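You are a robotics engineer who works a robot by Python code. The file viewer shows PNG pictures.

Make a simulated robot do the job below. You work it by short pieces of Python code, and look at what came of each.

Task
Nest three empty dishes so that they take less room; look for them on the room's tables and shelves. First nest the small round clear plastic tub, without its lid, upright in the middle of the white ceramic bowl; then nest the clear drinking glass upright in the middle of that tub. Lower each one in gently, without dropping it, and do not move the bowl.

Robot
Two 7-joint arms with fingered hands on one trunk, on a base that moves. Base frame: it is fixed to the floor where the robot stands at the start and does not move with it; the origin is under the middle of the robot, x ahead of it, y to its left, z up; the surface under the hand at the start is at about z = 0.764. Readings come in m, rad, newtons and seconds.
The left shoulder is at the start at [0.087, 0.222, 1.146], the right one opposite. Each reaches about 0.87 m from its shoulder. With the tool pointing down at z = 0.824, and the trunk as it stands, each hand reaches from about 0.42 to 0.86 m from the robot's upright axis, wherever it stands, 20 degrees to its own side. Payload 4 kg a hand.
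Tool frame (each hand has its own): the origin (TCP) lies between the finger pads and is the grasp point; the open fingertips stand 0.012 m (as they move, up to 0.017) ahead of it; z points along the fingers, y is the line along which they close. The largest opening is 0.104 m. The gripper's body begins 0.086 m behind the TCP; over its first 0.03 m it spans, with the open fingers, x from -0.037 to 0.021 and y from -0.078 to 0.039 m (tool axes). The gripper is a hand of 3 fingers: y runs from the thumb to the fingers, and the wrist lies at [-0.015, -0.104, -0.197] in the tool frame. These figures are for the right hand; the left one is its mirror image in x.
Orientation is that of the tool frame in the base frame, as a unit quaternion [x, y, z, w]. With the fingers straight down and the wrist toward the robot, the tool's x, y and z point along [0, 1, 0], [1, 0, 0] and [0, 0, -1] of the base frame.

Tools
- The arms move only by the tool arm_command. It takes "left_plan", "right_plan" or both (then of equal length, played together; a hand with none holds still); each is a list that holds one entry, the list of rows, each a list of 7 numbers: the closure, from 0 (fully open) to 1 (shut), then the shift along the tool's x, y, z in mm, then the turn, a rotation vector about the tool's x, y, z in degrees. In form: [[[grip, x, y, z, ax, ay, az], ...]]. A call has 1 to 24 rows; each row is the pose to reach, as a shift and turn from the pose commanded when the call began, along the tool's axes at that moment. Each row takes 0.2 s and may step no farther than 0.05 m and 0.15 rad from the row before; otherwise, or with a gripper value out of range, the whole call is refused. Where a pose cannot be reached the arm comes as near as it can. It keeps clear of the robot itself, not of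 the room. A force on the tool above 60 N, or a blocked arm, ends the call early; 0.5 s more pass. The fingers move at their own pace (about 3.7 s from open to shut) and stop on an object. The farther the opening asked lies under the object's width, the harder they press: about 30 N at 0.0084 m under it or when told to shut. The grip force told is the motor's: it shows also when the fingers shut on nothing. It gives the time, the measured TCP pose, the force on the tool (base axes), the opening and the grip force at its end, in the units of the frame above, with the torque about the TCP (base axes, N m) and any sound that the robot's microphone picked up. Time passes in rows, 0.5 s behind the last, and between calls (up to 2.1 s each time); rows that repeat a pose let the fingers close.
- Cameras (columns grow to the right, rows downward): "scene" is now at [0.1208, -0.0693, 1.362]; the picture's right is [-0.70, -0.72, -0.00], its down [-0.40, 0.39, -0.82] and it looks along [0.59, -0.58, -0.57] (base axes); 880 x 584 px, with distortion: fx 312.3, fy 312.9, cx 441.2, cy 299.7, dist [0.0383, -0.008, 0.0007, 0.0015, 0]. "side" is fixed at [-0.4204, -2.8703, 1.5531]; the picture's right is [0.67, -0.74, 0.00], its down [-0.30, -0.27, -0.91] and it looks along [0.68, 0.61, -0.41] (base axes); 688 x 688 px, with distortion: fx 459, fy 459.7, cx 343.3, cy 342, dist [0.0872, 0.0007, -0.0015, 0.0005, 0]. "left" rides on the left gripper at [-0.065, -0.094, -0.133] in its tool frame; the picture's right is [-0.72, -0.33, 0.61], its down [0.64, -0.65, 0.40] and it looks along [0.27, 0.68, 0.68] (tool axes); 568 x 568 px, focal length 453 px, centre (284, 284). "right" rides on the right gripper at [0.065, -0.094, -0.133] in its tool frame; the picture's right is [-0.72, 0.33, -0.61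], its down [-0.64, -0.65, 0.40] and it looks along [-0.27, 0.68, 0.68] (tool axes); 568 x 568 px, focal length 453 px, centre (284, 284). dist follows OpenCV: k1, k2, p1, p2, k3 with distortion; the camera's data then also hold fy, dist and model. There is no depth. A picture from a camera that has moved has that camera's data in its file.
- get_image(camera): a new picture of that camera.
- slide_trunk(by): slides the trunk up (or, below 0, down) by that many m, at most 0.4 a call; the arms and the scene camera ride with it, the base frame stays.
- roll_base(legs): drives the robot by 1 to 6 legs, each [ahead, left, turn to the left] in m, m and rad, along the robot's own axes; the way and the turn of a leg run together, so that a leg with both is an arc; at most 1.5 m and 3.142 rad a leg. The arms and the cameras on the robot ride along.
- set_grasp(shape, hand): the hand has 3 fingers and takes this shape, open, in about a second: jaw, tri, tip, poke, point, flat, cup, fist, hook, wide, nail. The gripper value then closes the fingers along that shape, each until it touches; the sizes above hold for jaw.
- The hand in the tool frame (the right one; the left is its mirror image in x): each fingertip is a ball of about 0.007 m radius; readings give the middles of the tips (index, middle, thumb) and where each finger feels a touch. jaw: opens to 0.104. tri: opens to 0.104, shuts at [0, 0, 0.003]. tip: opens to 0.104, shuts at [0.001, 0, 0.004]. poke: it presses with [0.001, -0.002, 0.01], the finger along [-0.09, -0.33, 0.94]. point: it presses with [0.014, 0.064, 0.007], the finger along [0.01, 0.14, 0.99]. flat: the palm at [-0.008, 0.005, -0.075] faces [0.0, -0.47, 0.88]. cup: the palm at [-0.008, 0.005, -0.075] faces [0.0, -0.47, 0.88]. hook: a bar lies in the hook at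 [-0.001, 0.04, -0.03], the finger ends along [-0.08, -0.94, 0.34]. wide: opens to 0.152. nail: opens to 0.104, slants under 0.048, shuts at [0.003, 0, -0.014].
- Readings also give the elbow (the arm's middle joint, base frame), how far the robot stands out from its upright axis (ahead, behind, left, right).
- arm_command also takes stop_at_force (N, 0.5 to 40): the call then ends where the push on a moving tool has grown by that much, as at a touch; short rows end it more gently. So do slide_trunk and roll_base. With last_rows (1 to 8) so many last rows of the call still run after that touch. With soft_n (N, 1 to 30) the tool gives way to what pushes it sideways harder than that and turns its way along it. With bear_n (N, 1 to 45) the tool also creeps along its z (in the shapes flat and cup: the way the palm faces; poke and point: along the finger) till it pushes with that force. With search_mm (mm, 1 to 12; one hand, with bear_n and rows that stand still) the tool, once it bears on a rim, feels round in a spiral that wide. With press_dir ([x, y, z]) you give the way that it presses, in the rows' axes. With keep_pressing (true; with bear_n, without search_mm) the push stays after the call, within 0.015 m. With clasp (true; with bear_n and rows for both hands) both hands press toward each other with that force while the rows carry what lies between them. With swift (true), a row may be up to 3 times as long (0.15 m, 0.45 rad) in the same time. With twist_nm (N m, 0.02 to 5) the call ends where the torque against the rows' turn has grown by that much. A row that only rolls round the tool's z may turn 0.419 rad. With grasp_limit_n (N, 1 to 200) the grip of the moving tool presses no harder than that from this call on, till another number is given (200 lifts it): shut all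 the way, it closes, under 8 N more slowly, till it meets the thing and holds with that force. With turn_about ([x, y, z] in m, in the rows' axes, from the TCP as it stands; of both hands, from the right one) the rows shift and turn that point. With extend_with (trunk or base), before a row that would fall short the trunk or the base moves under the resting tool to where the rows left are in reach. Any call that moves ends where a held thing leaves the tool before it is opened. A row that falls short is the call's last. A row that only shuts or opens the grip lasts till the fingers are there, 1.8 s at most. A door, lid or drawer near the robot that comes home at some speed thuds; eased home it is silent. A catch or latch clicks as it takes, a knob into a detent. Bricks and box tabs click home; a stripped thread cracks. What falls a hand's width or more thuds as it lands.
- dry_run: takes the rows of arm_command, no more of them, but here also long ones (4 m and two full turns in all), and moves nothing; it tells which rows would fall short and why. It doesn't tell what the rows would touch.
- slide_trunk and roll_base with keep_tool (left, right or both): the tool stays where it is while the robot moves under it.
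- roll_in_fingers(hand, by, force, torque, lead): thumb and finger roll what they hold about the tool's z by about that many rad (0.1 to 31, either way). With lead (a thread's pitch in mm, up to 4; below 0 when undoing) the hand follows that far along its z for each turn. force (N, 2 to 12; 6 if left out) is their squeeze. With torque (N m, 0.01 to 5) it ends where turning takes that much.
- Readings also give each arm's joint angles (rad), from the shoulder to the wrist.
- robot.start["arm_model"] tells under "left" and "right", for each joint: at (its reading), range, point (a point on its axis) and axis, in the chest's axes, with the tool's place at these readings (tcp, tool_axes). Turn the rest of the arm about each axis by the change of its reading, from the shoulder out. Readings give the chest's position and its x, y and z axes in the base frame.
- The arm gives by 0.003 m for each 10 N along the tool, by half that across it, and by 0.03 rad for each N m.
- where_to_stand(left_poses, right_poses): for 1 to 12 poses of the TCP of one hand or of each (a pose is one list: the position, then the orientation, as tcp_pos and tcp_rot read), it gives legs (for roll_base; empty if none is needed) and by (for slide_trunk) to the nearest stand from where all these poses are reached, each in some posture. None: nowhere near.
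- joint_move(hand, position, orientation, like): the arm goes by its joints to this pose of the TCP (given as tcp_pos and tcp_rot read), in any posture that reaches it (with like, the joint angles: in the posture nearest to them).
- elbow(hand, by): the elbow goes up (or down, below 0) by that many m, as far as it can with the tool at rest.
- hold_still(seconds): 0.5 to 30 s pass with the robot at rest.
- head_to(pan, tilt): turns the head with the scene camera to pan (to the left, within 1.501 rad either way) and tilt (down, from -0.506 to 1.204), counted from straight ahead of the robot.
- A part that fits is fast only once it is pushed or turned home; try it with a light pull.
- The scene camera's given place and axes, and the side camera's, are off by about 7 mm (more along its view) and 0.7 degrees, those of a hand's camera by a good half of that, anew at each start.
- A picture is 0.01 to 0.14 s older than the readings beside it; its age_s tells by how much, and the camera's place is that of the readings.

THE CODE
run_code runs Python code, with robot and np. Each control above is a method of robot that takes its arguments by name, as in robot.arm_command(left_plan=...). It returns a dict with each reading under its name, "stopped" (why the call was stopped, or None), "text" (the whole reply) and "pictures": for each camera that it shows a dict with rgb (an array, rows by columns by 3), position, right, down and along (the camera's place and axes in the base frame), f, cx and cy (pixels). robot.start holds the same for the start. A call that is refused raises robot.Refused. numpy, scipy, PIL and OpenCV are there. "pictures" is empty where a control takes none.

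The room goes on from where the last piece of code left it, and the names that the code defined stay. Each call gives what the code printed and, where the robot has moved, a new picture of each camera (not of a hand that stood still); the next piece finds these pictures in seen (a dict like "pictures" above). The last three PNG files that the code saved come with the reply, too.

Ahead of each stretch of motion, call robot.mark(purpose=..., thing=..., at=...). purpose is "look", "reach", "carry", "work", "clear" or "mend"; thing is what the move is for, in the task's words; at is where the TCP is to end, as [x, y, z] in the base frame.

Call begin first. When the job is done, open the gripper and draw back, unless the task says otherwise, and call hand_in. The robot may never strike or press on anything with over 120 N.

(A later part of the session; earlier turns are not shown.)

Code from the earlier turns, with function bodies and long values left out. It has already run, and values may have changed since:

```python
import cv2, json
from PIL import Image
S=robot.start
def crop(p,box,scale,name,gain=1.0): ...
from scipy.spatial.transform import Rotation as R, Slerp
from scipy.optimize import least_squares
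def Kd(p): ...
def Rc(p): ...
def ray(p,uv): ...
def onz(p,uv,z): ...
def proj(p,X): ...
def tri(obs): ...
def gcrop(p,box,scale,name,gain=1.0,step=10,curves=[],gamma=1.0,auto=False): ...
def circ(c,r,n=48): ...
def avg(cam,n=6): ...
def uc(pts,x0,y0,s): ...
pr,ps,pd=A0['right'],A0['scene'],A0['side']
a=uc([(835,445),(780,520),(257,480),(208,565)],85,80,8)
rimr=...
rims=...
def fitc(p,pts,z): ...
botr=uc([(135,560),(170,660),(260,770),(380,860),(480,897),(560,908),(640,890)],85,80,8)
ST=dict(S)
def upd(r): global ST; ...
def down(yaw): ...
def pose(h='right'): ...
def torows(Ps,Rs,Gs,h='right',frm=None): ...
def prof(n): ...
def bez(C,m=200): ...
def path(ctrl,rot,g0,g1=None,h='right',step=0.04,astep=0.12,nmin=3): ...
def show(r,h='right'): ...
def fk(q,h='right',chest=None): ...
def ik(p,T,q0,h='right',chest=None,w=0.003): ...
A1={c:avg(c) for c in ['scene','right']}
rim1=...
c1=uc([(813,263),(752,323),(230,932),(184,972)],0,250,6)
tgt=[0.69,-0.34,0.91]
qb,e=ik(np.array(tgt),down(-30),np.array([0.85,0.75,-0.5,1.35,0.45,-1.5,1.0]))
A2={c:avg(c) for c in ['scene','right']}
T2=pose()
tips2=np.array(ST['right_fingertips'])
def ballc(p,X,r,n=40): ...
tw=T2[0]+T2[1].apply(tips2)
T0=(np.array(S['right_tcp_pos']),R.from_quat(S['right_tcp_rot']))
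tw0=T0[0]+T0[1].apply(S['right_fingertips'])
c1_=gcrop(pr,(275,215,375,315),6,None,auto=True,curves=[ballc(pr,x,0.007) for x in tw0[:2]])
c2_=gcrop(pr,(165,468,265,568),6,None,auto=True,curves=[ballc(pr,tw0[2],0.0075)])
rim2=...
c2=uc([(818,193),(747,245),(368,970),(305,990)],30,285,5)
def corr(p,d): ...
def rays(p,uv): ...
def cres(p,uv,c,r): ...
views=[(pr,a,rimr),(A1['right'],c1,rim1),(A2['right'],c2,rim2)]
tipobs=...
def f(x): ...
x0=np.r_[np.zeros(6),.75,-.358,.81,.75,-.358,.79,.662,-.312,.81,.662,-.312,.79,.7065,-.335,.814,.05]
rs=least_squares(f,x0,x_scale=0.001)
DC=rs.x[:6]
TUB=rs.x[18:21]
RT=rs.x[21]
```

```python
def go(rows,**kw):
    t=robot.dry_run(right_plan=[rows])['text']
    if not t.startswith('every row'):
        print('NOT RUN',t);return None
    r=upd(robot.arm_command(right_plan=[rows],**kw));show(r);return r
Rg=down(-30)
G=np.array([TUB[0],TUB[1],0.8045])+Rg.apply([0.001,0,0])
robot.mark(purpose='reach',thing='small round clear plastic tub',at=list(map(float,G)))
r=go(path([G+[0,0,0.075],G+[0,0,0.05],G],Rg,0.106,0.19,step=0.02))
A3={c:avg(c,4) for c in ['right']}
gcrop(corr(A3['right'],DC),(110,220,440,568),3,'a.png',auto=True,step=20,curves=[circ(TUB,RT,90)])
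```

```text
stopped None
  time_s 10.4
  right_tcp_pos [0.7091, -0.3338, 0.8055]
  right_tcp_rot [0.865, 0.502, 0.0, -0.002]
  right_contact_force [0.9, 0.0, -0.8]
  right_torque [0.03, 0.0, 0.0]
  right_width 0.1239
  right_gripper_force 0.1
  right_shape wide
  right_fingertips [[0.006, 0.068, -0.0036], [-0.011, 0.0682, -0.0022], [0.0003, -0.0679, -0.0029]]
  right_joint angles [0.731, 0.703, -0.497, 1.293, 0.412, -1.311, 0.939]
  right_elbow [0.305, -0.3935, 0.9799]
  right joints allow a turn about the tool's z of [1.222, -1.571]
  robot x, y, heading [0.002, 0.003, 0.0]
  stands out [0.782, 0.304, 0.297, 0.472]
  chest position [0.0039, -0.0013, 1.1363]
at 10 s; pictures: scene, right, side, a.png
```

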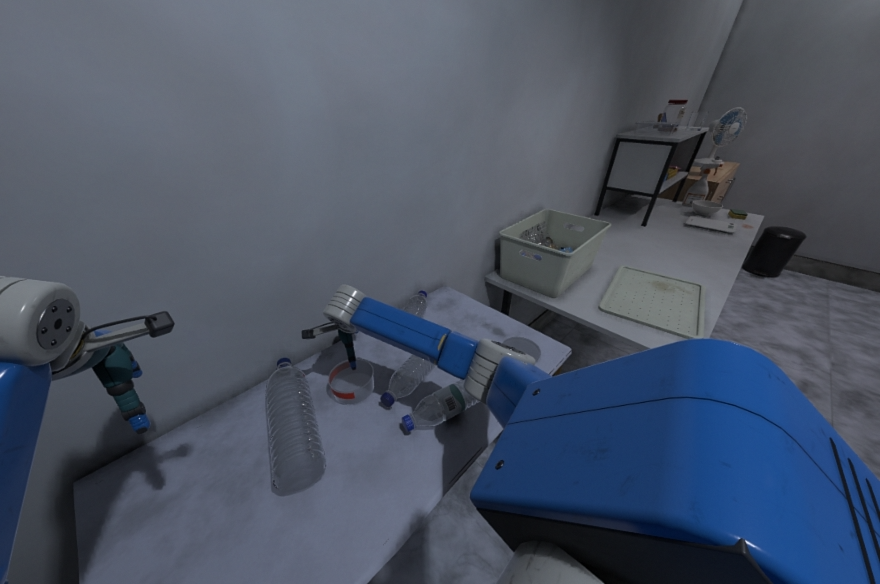

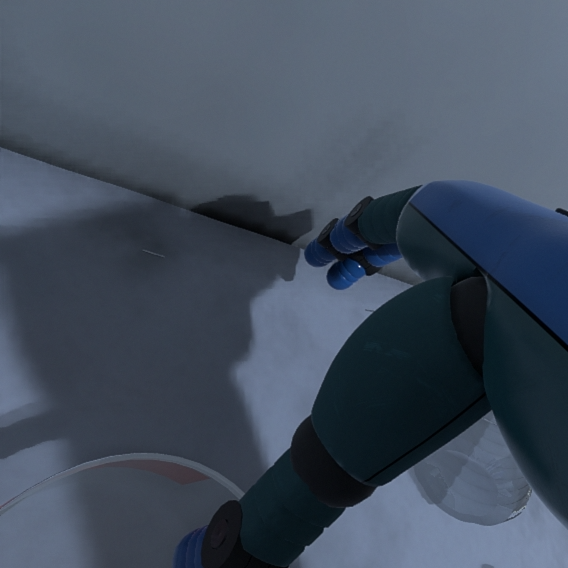

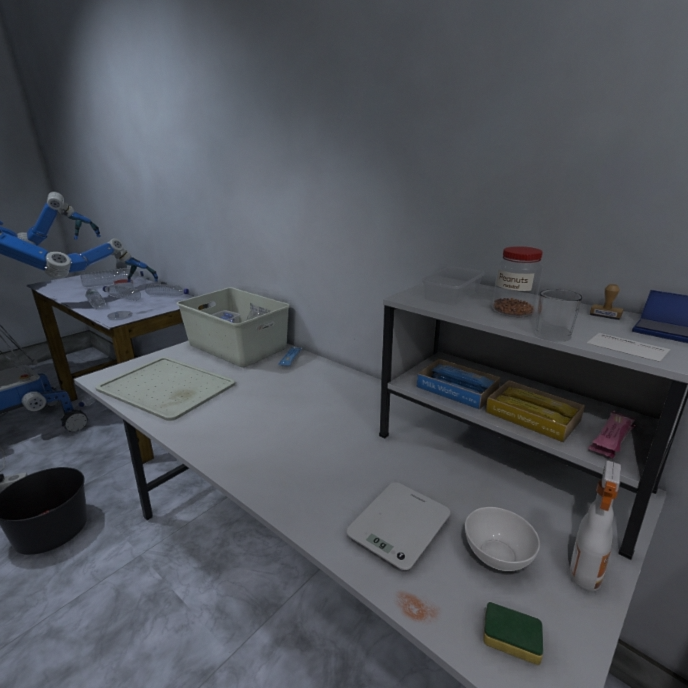

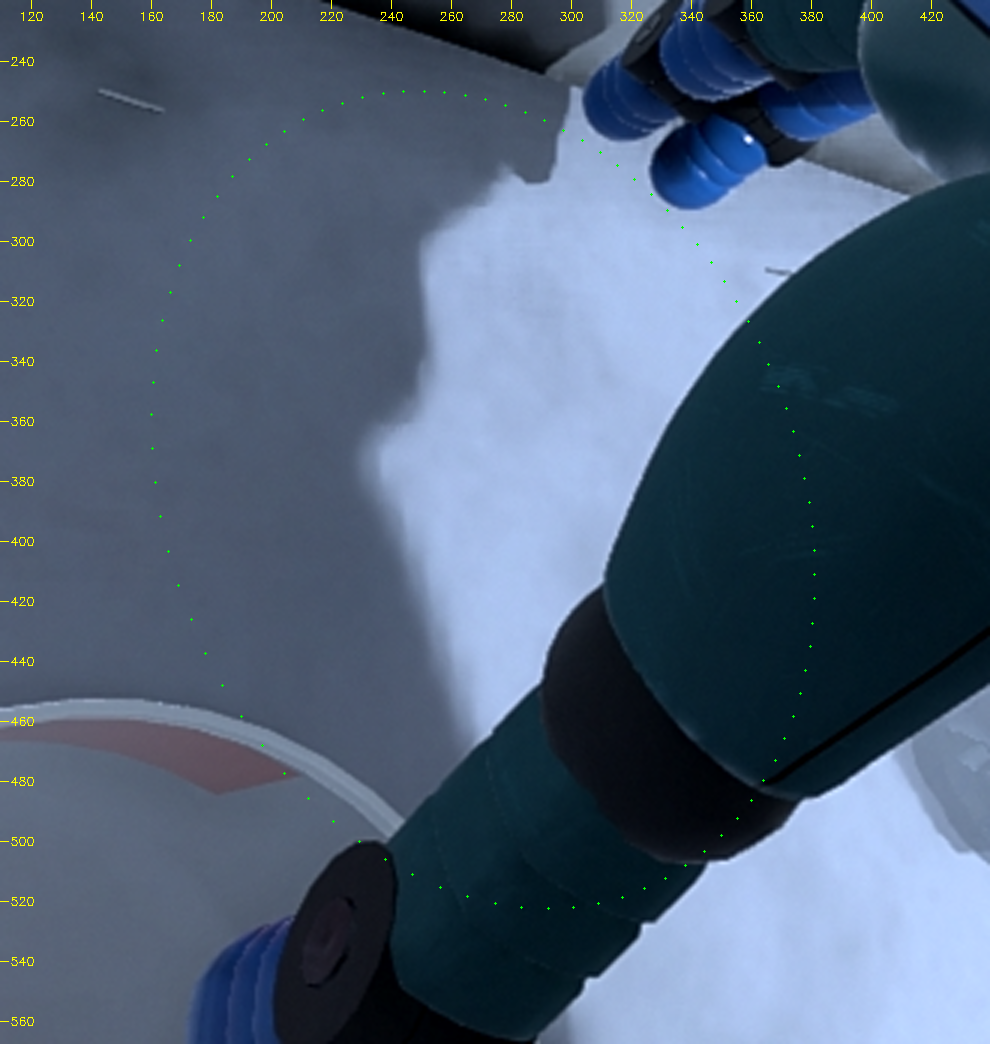

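```python
print(r['text'])
A3['scene']=avg('scene',6)
gcrop(A3['scene'],(255,300,475,450),5,'a.png',auto=True)
gcrop(A3['right'],(0,420,280,568),4,'b.png',auto=True)
```

```text
time_s: 10.4
left_tcp_pos: [0.6107, 0.0245, 1.0112]
left_tcp_rot: [0.707, 0.707, 0.0, -0.001]
left_contact_force: [0.1, -0.3, -1.0]
left_torque: [-0.02, -0.01, 0.05]
left_width: 0.1037
left_gripper_force: 0.0
left_shape: jaw
left_fingertips: [[-0.0061, 0.0582, 0.0034], [0.0113, 0.0591, 0.0034], [0.0003, -0.0587, 0.0028]]
left_joint angles: [0.962, 0.131, -0.307, 1.737, 0.171, -1.981, 0.599]
left_elbow: [0.3609, 0.2104, 0.9776]
right_tcp_pos: [0.7091, -0.3338, 0.8055]
right_tcp_rot: [0.865, 0.502, 0.0, -0.002]
right_contact_force: [0.9, 0.0, -0.8]
right_torque: [0.03, 0.0, 0.0]
right_width: 0.1239
right_gripper_force: 0.1
right_shape: wide
right_fingertips: [[0.006, 0.068, -0.0036], [-0.011, 0.0682, -0.0022], [0.0003, -0.0679, -0.0029]]
right_joint angles: [0.731, 0.703, -0.497, 1.293, 0.412, -1.311, 0.939]
right_elbow: [0.305, -0.3935, 0.9799]
right joints allow a turn about the tool's z of: [1.222, -1.571]
trunk travel left (down, up): [-0.553, 0.387]
robot x, y, heading: [0.002, 0.003, 0.0]
stands out: [0.782, 0.304, 0.297, 0.472]
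chest position: [0.0039, -0.0013, 1.1363]
chest axes: [[1.0, 0.0, -0.0031], [0.0, 1.0, 0.0012], [0.0031, -0.0012, 1.0]]
head pan, tilt: [-0.773, 0.597]
at 10 s; pictures: a.png, b.png
```

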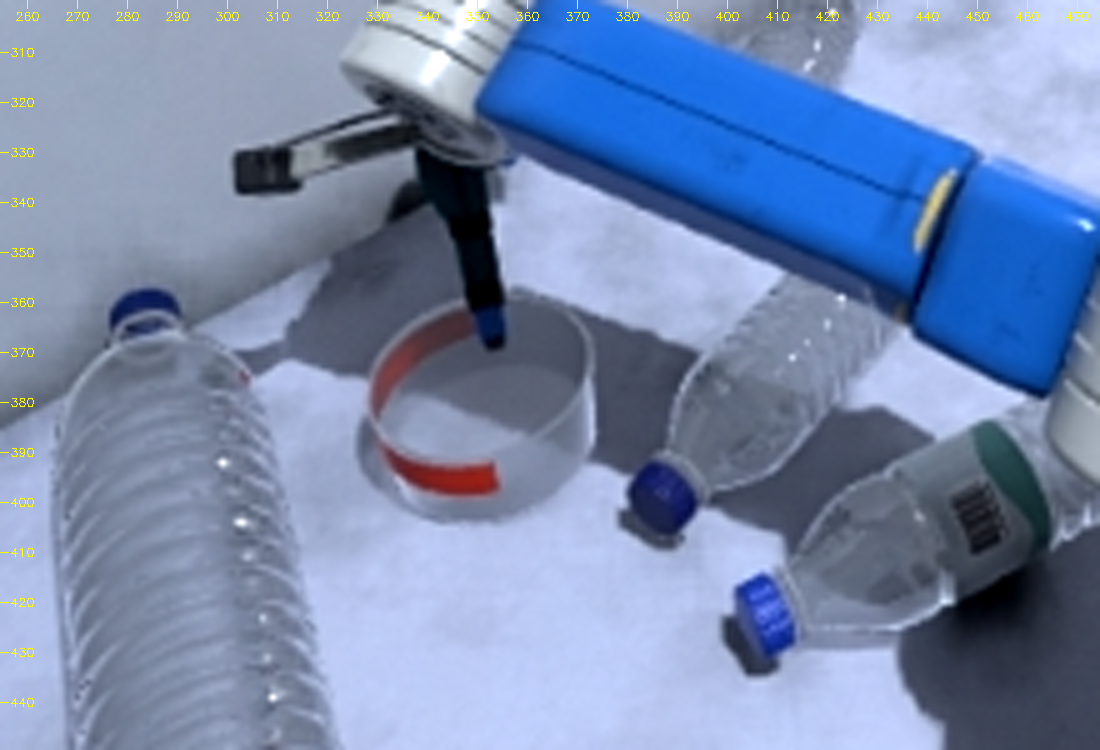

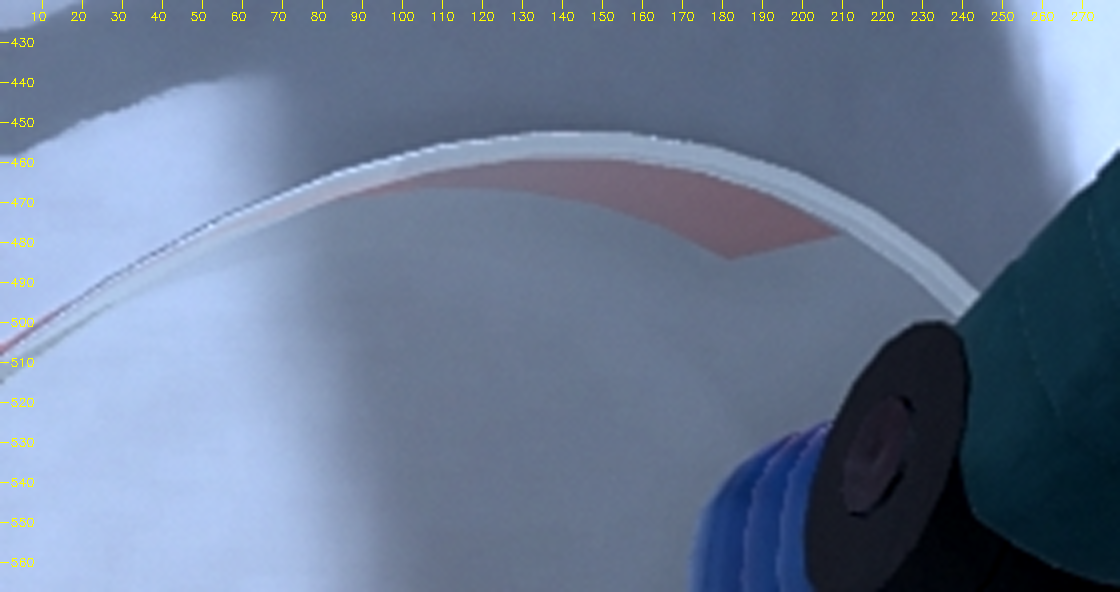

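```python
rim3=uc([(20,348),(120,280),(240,217),(360,171),(470,146),(580,137),(700,149),(800,179),(880,222),(960,285)],0,420,4)
p3=corr(A3['right'],DC)
print(fitc(p3,rim3,TUB[2]))
rs=least_squares(lambda x:cres(p3,rim3,np.r_[x,TUB[2]],RT),[0.63,-0.28]);print(rs.x,rs.fun);TUBn=np.r_[rs.x,TUB[2]]
rims3=uc([(510,288),(570,312),(594,360),(570,410),(520,440),(450,453),(395,440),(369,400),(385,350),(440,307)],255,300,5)
n=fitc(A3['scene'],rims3,TUB[2]);o=fitc(ps,rims,TUB[2]);print(n,o,n[0][:2]-o[0][:2]+TUB[:2])
print('caps',onz(A3['scene'],uc([(662,497)],255,300,5)[0],0.795),onz(A3['scene'],uc([(765,615)],255,300,5)[0],0.795),'big',onz(A3['scene'],(312,400),0.81),'mid shoulder',onz(A3['scene'],(391,375),0.795))
print(pose()[0]+pose()[1].apply(ST['right_fingertips']))
```

```text
(array([ 0.6298, -0.2815,  0.0499]), np.float64(0.0))
[ 0.6295 -0.2815] [ 0.0233 -0.0786  0.1305  0.0434  0.1174 -0.0321 -0.1561 -0.3607 -0.0046
  0.3902]
(array([ 0.6278, -0.2705,  0.0499]), np.float64(0.001)) (array([ 0.7052, -0.3214,  0.0492]), np.float64(0.0008)) [ 0.632  -0.2838]
caps [ 0.5227 -0.2932  0.795 ] [ 0.4464 -0.289   0.795 ] big [ 0.6209 -0.1729  0.81  ] mid shoulder [ 0.5715 -0.3405  0.795 ]
[[ 0.7711 -0.3623  0.8089]
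 [ 0.7629 -0.3772  0.8074]
 [ 0.6503 -0.2999  0.8086]]
at 10 s; pictures: none, as the robot has not moved
```

```python
TUB=TUBn
G=np.array([TUB[0],TUB[1],0.8045])+Rg.apply([0.001,0,0]);p0=pose()[0]
ctrl=[p0+[-0.005,0.003,0.06],G+[0,0,0.065],G+[0,0,0.04],G]
B=bez([p0,*ctrl]);dd=np.linalg.norm(B[:,:2]-G[:2],axis=1);print('height over the rim crossing',(B[(dd>0.006)&(dd<0.03),2]-G[2]).min())
robot.mark(purpose='mend',thing='small round clear plastic tub',at=list(map(float,G)))
r=go(path(ctrl,Rg,0.19,0.19,step=0.022))
A4={c:avg(c,4) for c in ['right']};T4=pose()
gcrop(corr(A4['right'],DC),(110,220,440,568),3,'a.png',auto=True,step=20,curves=[circ(TUB,RT,90)])
```

```text
height over the rim crossing 0.03608815401943266
stopped None
  time_s 13.1
  right_tcp_pos [0.6311, -0.2808, 0.805]
  right_tcp_rot [0.865, 0.502, 0.0, -0.002]
  right_contact_force [-0.2, 0.1, 0.3]
  right_torque [-0.02, 0.0, -0.02]
  right_width 0.1239
  right_gripper_force 0.1
  right_shape wide
  right_fingertips [[0.006, 0.068, -0.0036], [-0.011, 0.0682, -0.0022], [0.0, -0.0691, -0.0029]]
  right_joint angles [0.567, 0.74, -0.515, 1.691, 0.349, -1.51, 1.114]
  right_elbow [0.2622, -0.4121, 0.9531]
  right joints allow a turn about the tool's z of [0.873, -2.618]
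  robot x, y, heading [0.002, 0.003, 0.0]
  stands out [0.703, 0.304, 0.297, 0.493]
  chest position [0.0036, -0.0013, 1.1366]
at 13 s; pictures: scene, right, side, a.png
```

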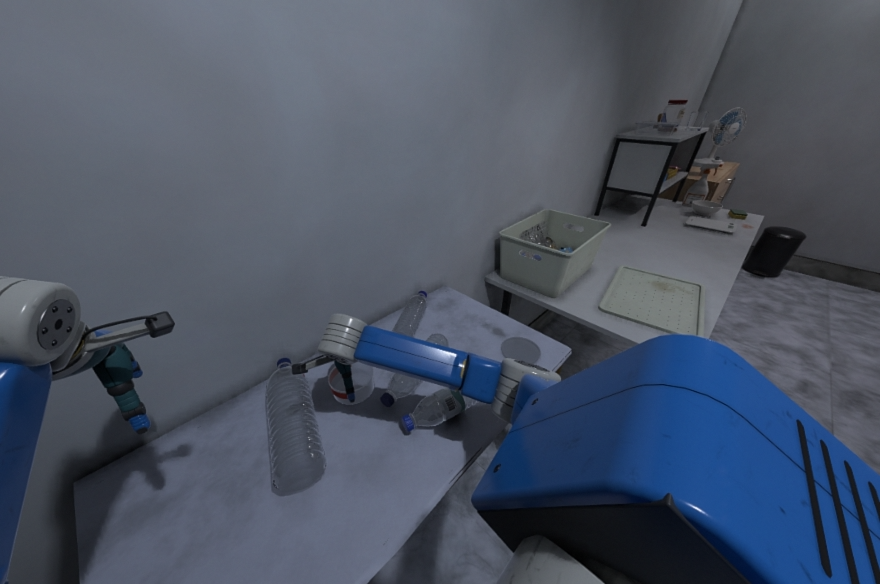

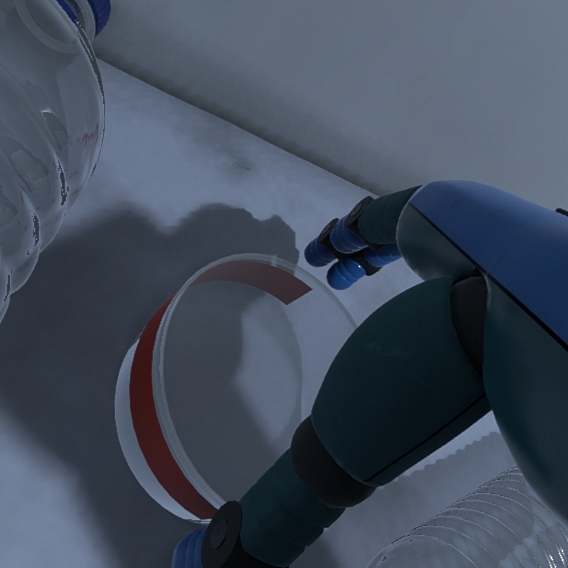

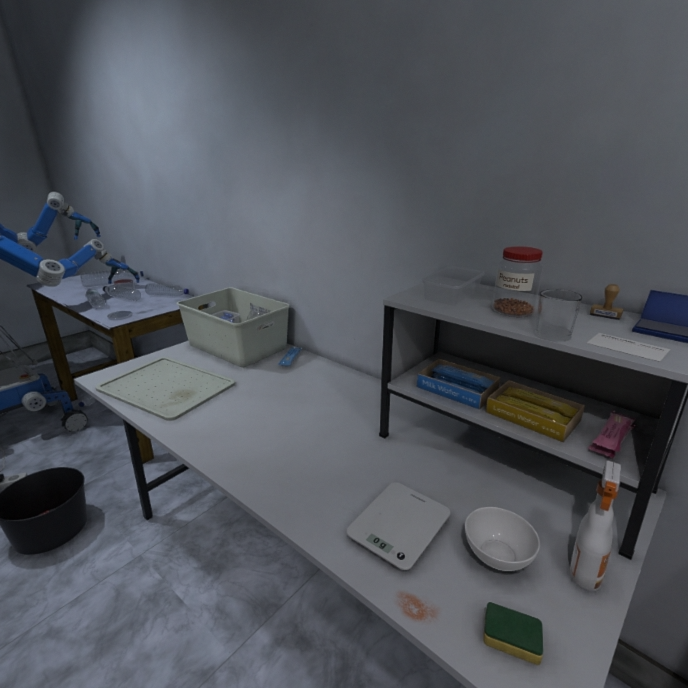

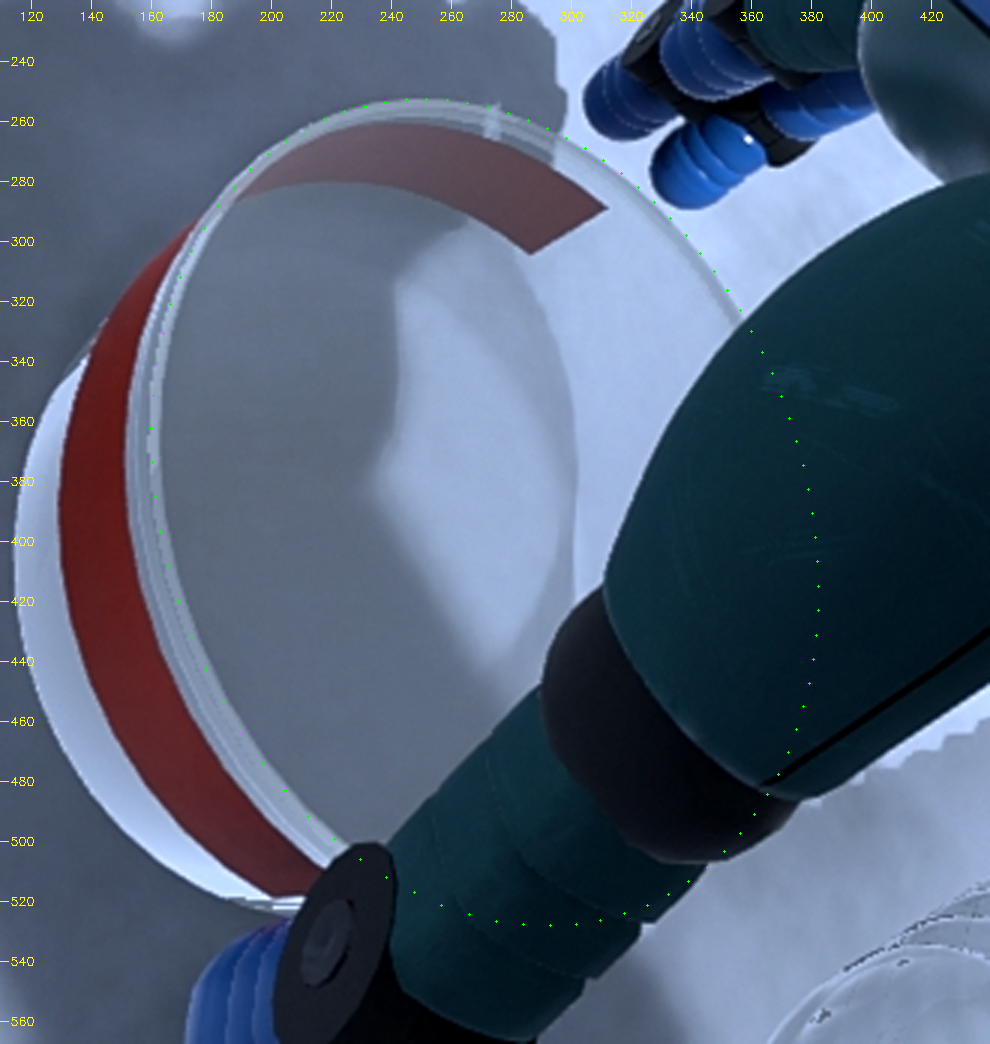

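```python
robot.mark(purpose='reach',thing='small round clear plastic tub',at=list(map(float,G)))
r=go([[1,0,-0.5,0.5,0,0,0]]*6,grasp_limit_n=5)
A5={c:avg(c,4) for c in ['right']};T5=pose()
gcrop(corr(A5['right'],DC),(110,220,440,568),3,'a.png',auto=True,step=20,curves=[circ(TUB,RT,90)])
```

```text
stopped None
  time_s 15.8
  right_tcp_pos [0.6301, -0.2799, 0.805]
  right_tcp_rot [0.865, 0.502, 0.001, -0.001]
  right_contact_force [-0.4, -0.5, 2.0]
  right_mean force [-0.28, 0.23, 1.62]
  right_torque [-0.04, -0.05, 0.0]
  right_width 0.0923
  right_gripper_force 5.1
  right_shape wide
  right_fingertips [[0.0056, 0.056, 0.0037], [-0.011, 0.0518, 0.0038], [-0.0006, -0.0602, 0.0012]]
  right_touch [[0.0046, 0.0458, -0.009], [-0.0096, 0.0454, 0.0039], [0.0002, -0.0523, -0.0098]]
  right_joint angles [0.567, 0.74, -0.515, 1.695, 0.347, -1.511, 1.115]
  right_elbow [0.2622, -0.4121, 0.9531]
  right joints allow a turn about the tool's z of [0.873, -2.618]
  robot x, y, heading [0.002, 0.003, 0.0]
  stands out [0.693, 0.304, 0.297, 0.493]
  chest position [0.0018, -0.0019, 1.137]
at 16 s; pictures: scene, right, side, a.png
```

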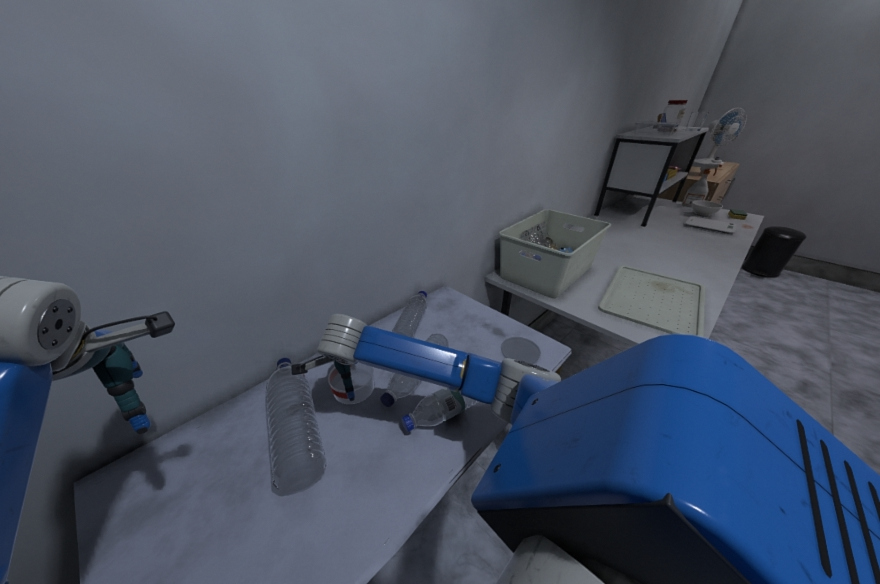

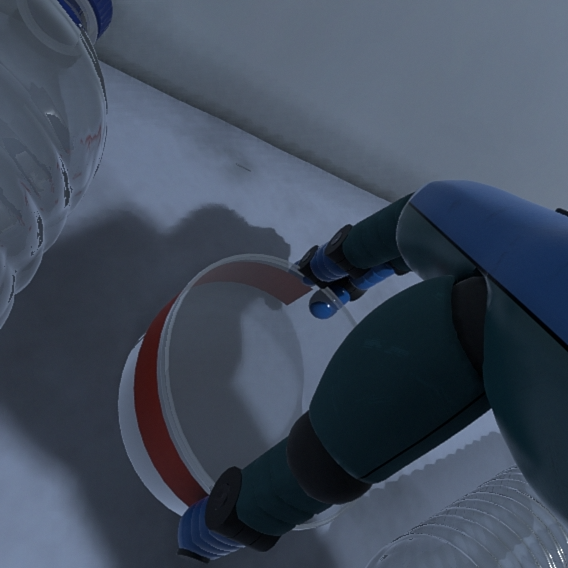

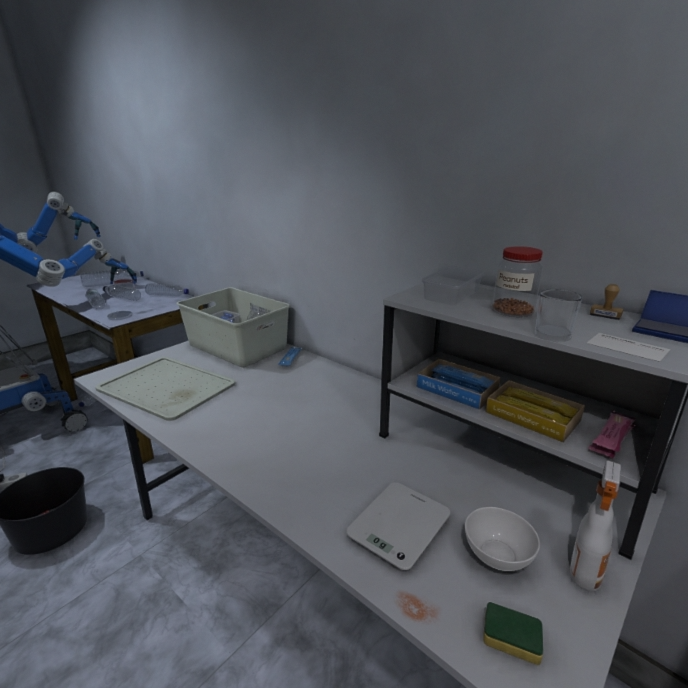

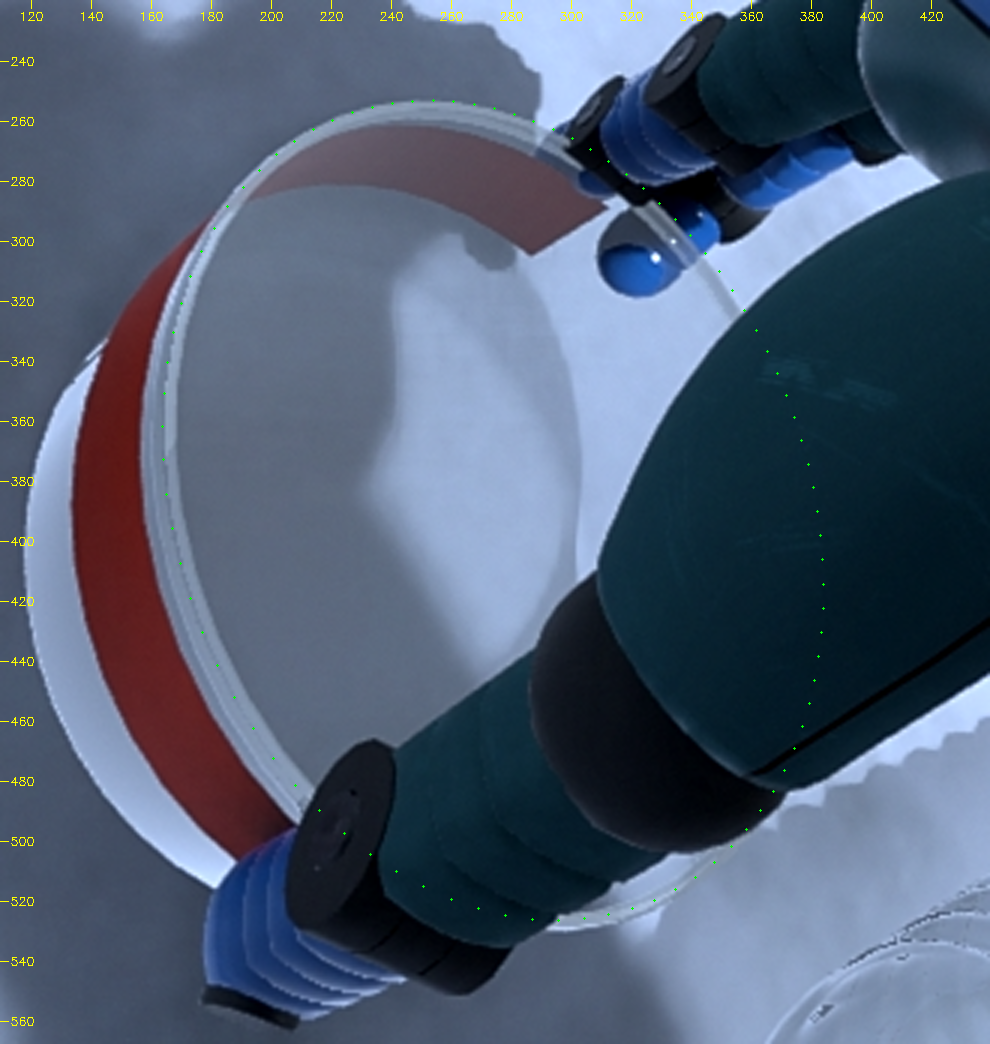

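```python
p0=pose()[0]
robot.mark(purpose='carry',thing='small round clear plastic tub',at=[0.60,-0.28,0.93])
r=go(path([p0+[0,0,0.025]],None,1,1,step=0.008))
A6={c:avg(c,4) for c in ['right']};T6=pose()
c1_=gcrop(A5['right'],(110,220,400,568),2,None,auto=True,step=20);c2_=gcrop(A6['right'],(110,220,400,568),2,None,auto=True,step=20)
Image.fromarray(np.hstack([c1_,c2_])).save('a.png')
```

```text
stopped None
  time_s 17.1
  right_tcp_pos [0.6294, -0.2795, 0.8294]
  right_tcp_rot [0.865, 0.502, 0.0, -0.002]
  right_contact_force [-0.1, 0.7, -0.2]
  right_torque [0.02, 0.0, -0.02]
  right_width 0.0986
  right_gripper_force 4.9
  right_shape wide
  right_fingertips [[0.0056, 0.056, 0.0037], [-0.011, 0.0518, 0.0038], [0.0001, -0.0604, 0.0005]]
  right_touch [[0.0046, 0.0463, -0.0075], [-0.0098, 0.0462, 0.0036], [0.0004, -0.0528, -0.0076]]
  right_joint angles [0.592, 0.754, -0.49, 1.726, 0.375, -1.564, 1.101]
  right_elbow [0.2686, -0.4144, 0.9618]
  right joints allow a turn about the tool's z of [2.094, -2.793]
  robot x, y, heading [0.002, 0.003, 0.0]
  stands out [0.693, 0.304, 0.297, 0.496]
  chest position [0.0023, -0.0022, 1.137]
at 17 s; pictures: scene, right, side, a.png
```

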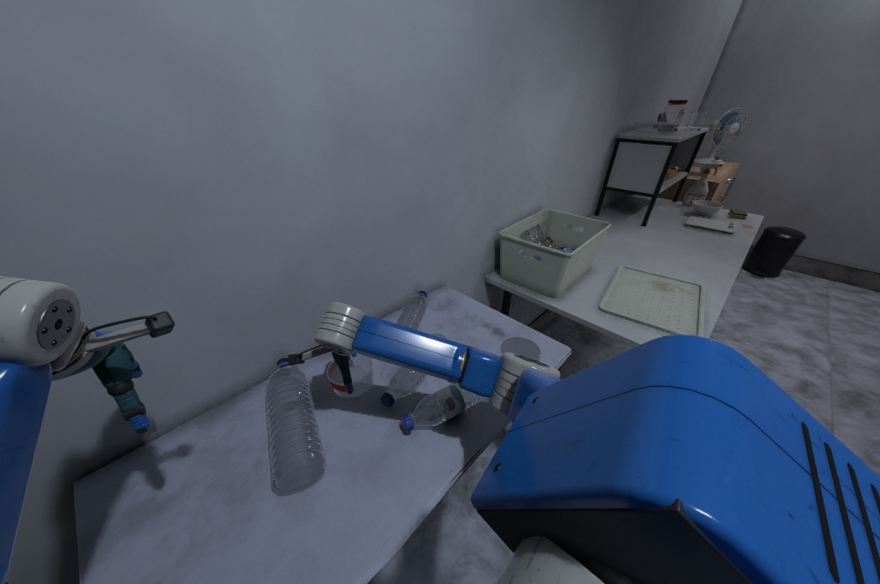

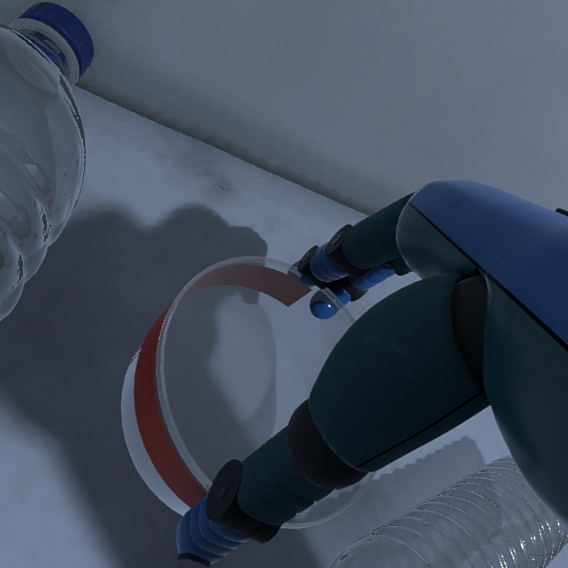

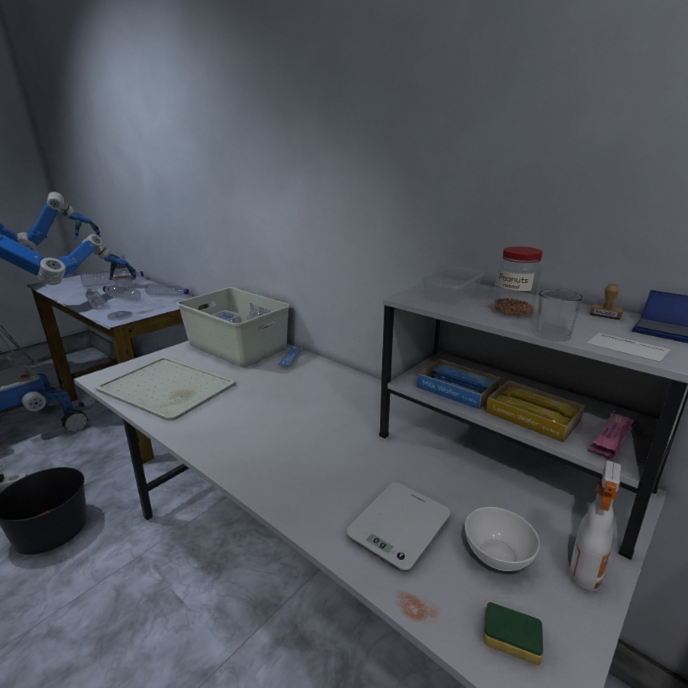

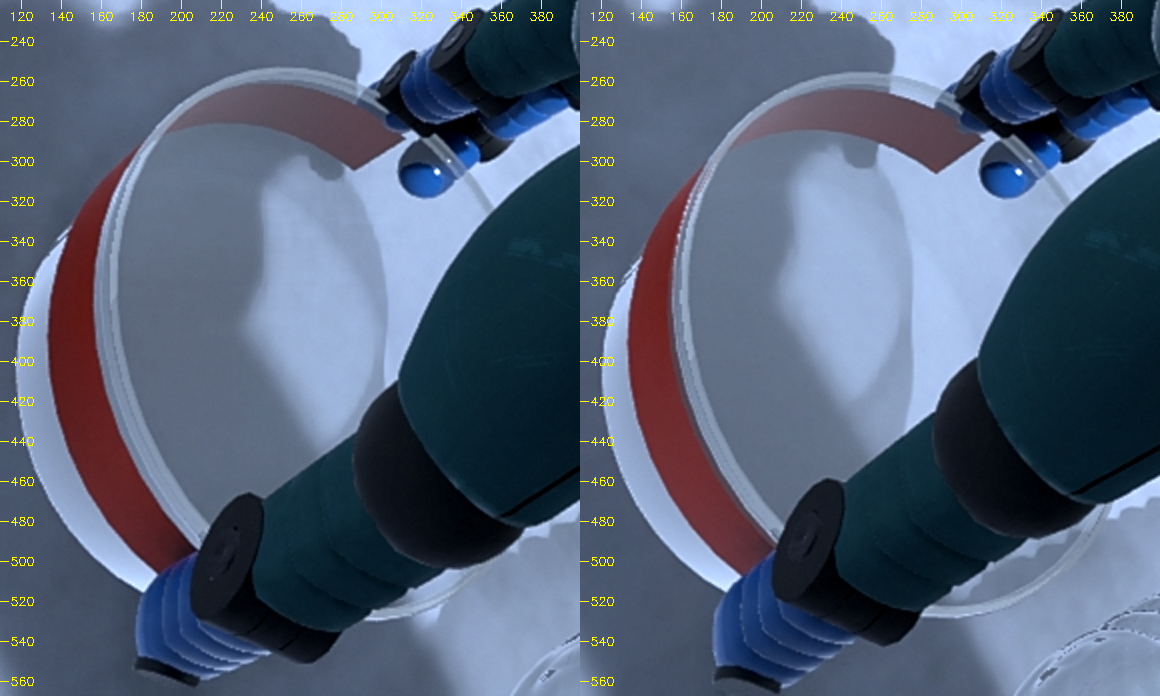

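```python
robot.mark(purpose='look',thing='way to the white ceramic bowl',at=list(map(float,pose()[0])))
r=upd(robot.head_to(pan=-1.5,tilt=0.85));show(r)
A7={c:avg(c,4) for c in ['right','scene']}
c1_=gcrop(A6['right'],(110,220,400,568),2,None,auto=True,step=20);c2_=gcrop(A7['right'],(110,220,400,568),2,None,auto=True,step=20)
Image.fromarray(np.hstack([c1_,c2_])).save('a.png')
gcrop(A7['scene'],(0,0,880,584),2,'b.png',gain=1.7,step=40)
```

```text
stopped None
  time_s 18.6
  right_tcp_pos [0.6292, -0.2792, 0.8293]
  right_tcp_rot [0.866, 0.501, -0.001, 0.001]
  right_contact_force [0.1, -0.4, 0.1]
  right_torque [0.03, 0.02, 0.0]
  right_width 0.0986
  right_gripper_force 5.1
  right_shape wide
  right_fingertips [[0.0056, 0.056, 0.0037], [-0.011, 0.0518, 0.0038], [0.0001, -0.0604, 0.0005]]
  right_touch [[0.0056, 0.0451, -0.0067], [-0.0101, 0.0468, 0.0033], [0.0006, -0.052, -0.0077]]
  right_joint angles [0.592, 0.752, -0.496, 1.728, 0.368, -1.567, 1.103]
  right_elbow [0.2684, -0.414, 0.9608]
  robot x, y, heading [0.002, 0.003, 0.0]
  stands out [0.693, 0.304, 0.297, 0.496]
  chest position [0.0022, -0.0023, 1.137]
at 19 s; pictures: scene, side, a.png, b.png
```

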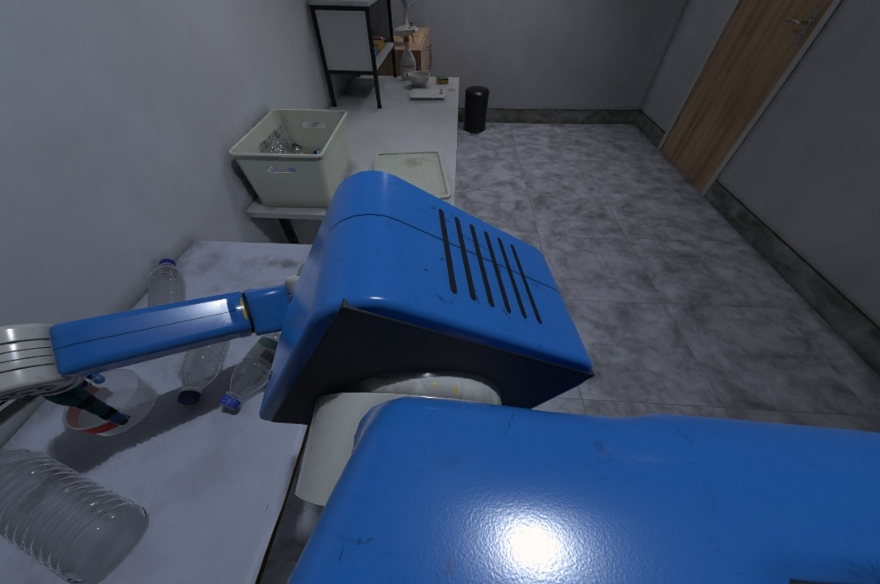

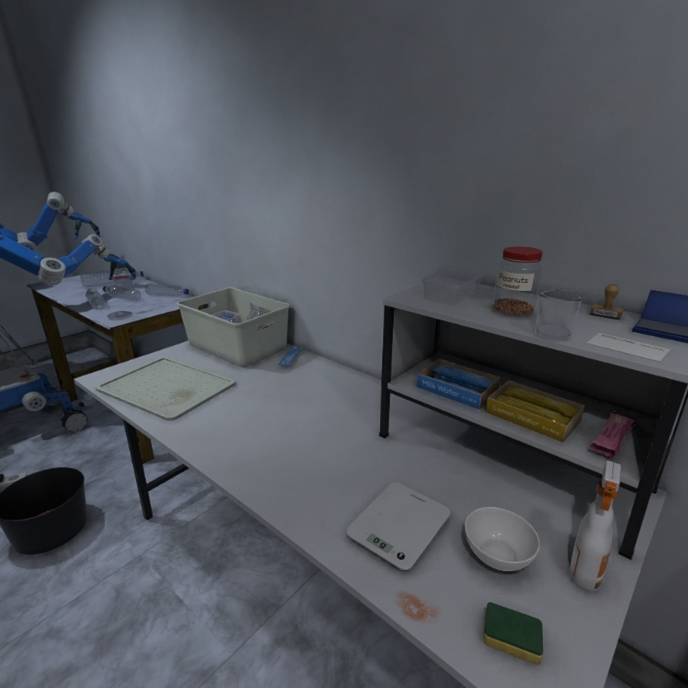

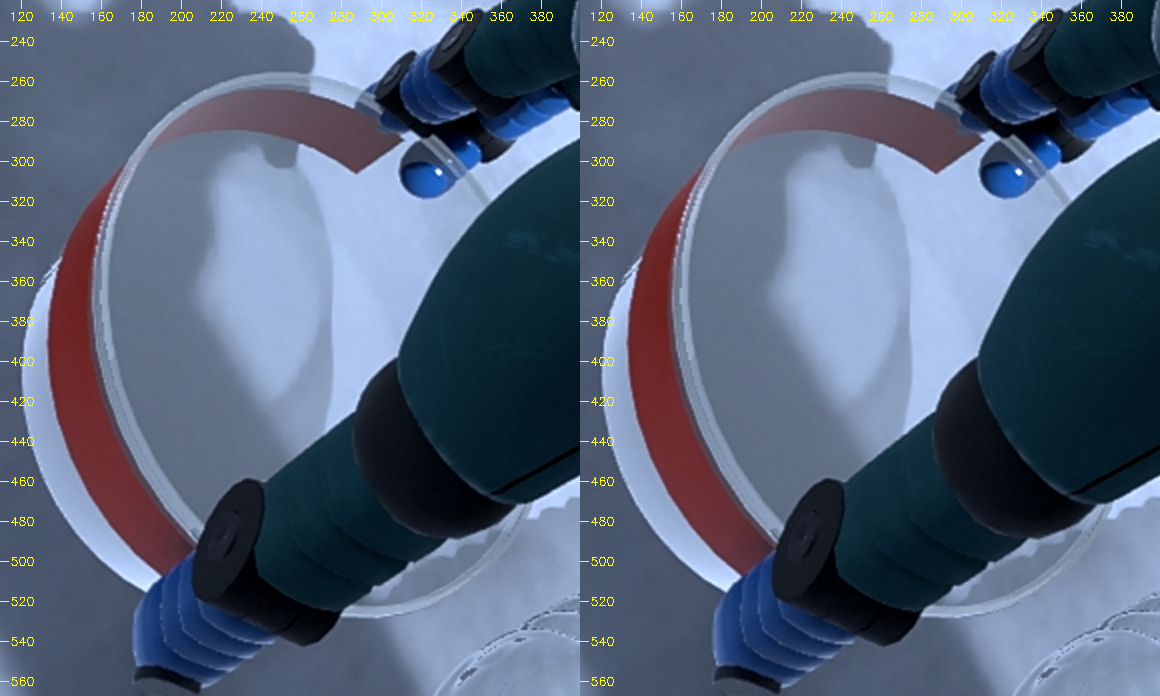

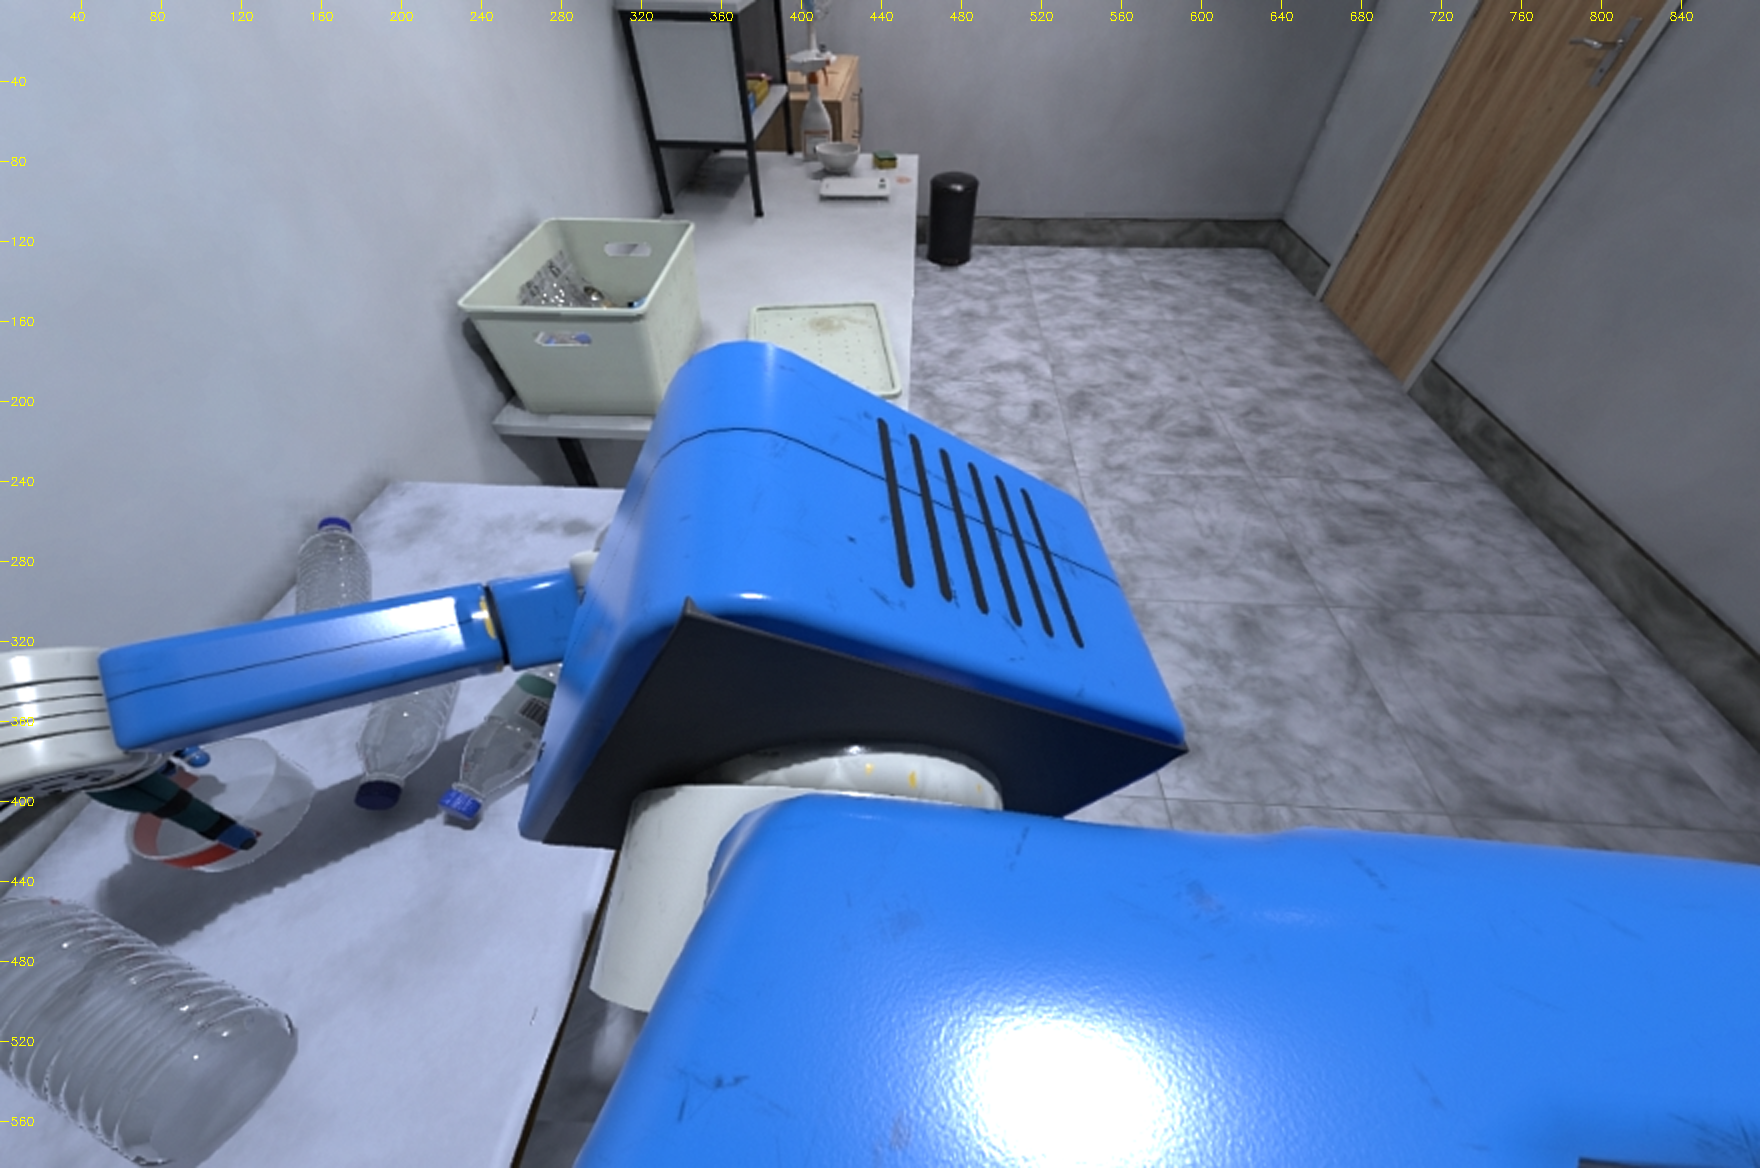

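```python
p7=A7['scene']
print('back wall',[onz(p7,u,0) for u in [(635,125),(703,196),(879,378)]])
print('hidden border',[onz(p7,u,0)[:2] for u in [(455,204),(500,230),(540,250),(565,305),(592,374),(535,410),(650,413),(760,422),(879,432)]])
print('bin rim',[ (z,fitc(pd,uc([(0,935),(60,893),(130,870),(190,862),(235,873),(253,905),(235,945),(170,990),(100,1014),(40,1020),(0,1008)],0,180,3),z)) for z in (0.16,0.18,0.2,0.22,0.24)])
print('bin base',fitc(pd,uc([(45,1100),(70,1118),(110,1121),(170,1103),(225,1070),(255,1030)],0,180,3),0))
gcrop(pd,(0,440,70,520),12,'a.png',auto=True)
print([onz(pd,u,0.02) for u in [(0,476),(25,474),(0,490)]])
# creep check
g6=A6['right']['rgb'].astype(np.float32);g7=A7['right']['rgb'].astype(np.float32)
red=lambda g:(g[...,0]-g[...,2])[240:520,110:320]
print(cv2.phaseCorrelate(np.maximum(red(g6),0),np.maximum(red(g7),0)))
print('floor seen by side',[onz(pd,u,0)[:2] for u in [(0,420),(0,560),(0,687),(200,687),(440,687)]])
```

```text
back wall [array([-1.7586, -3.8915,  0.    ]), array([-1.8154, -2.4736,  0.    ]), array([-1.8657, -0.9331,  0.    ])]
hidden border [array([ 0.1011, -2.2468]), array([-0.2297, -1.9379]), array([-0.4804, -1.7373]), array([-0.5542, -1.2673]), array([-0.5976, -0.8472]), array([-0.3109, -0.6534]), array([-0.7947, -0.6811]), array([-1.2262, -0.6815]), array([-1.6699, -0.6795])]
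bin rim [(0.16, (array([-0.0992, -0.8642,  0.1573]), np.float64(0.0063))), (0.18, (array([-0.1038, -0.893 ,  0.155 ]), np.float64(0.0062))), (0.2, (array([-0.1084, -0.9218,  0.1528]), np.float64(0.0061))), (0.22, (array([-0.113 , -0.9506,  0.1505]), np.float64(0.006))), (0.24, (array([-0.1176, -0.9794,  0.1483]), np.float64(0.0059)))]
bin base (array([-0.1095, -0.9211,  0.1236]), np.float64(0.0011))
[array([-0.1496, -0.4034,  0.02  ]), array([-0.0717, -0.4757,  0.02  ]), array([-0.178 , -0.5161,  0.02  ])]
((0.00012750302076369735, -0.00544173140869475), 0.9877140102563081)
floor seen by side [array([-0.0013,  0.196 ]), array([-0.288 , -0.9436]), array([-0.4133, -1.4759]), array([-0.036 , -1.9373]), array([ 0.45  , -2.4812])]
at 19 s; pictures: a.png
```

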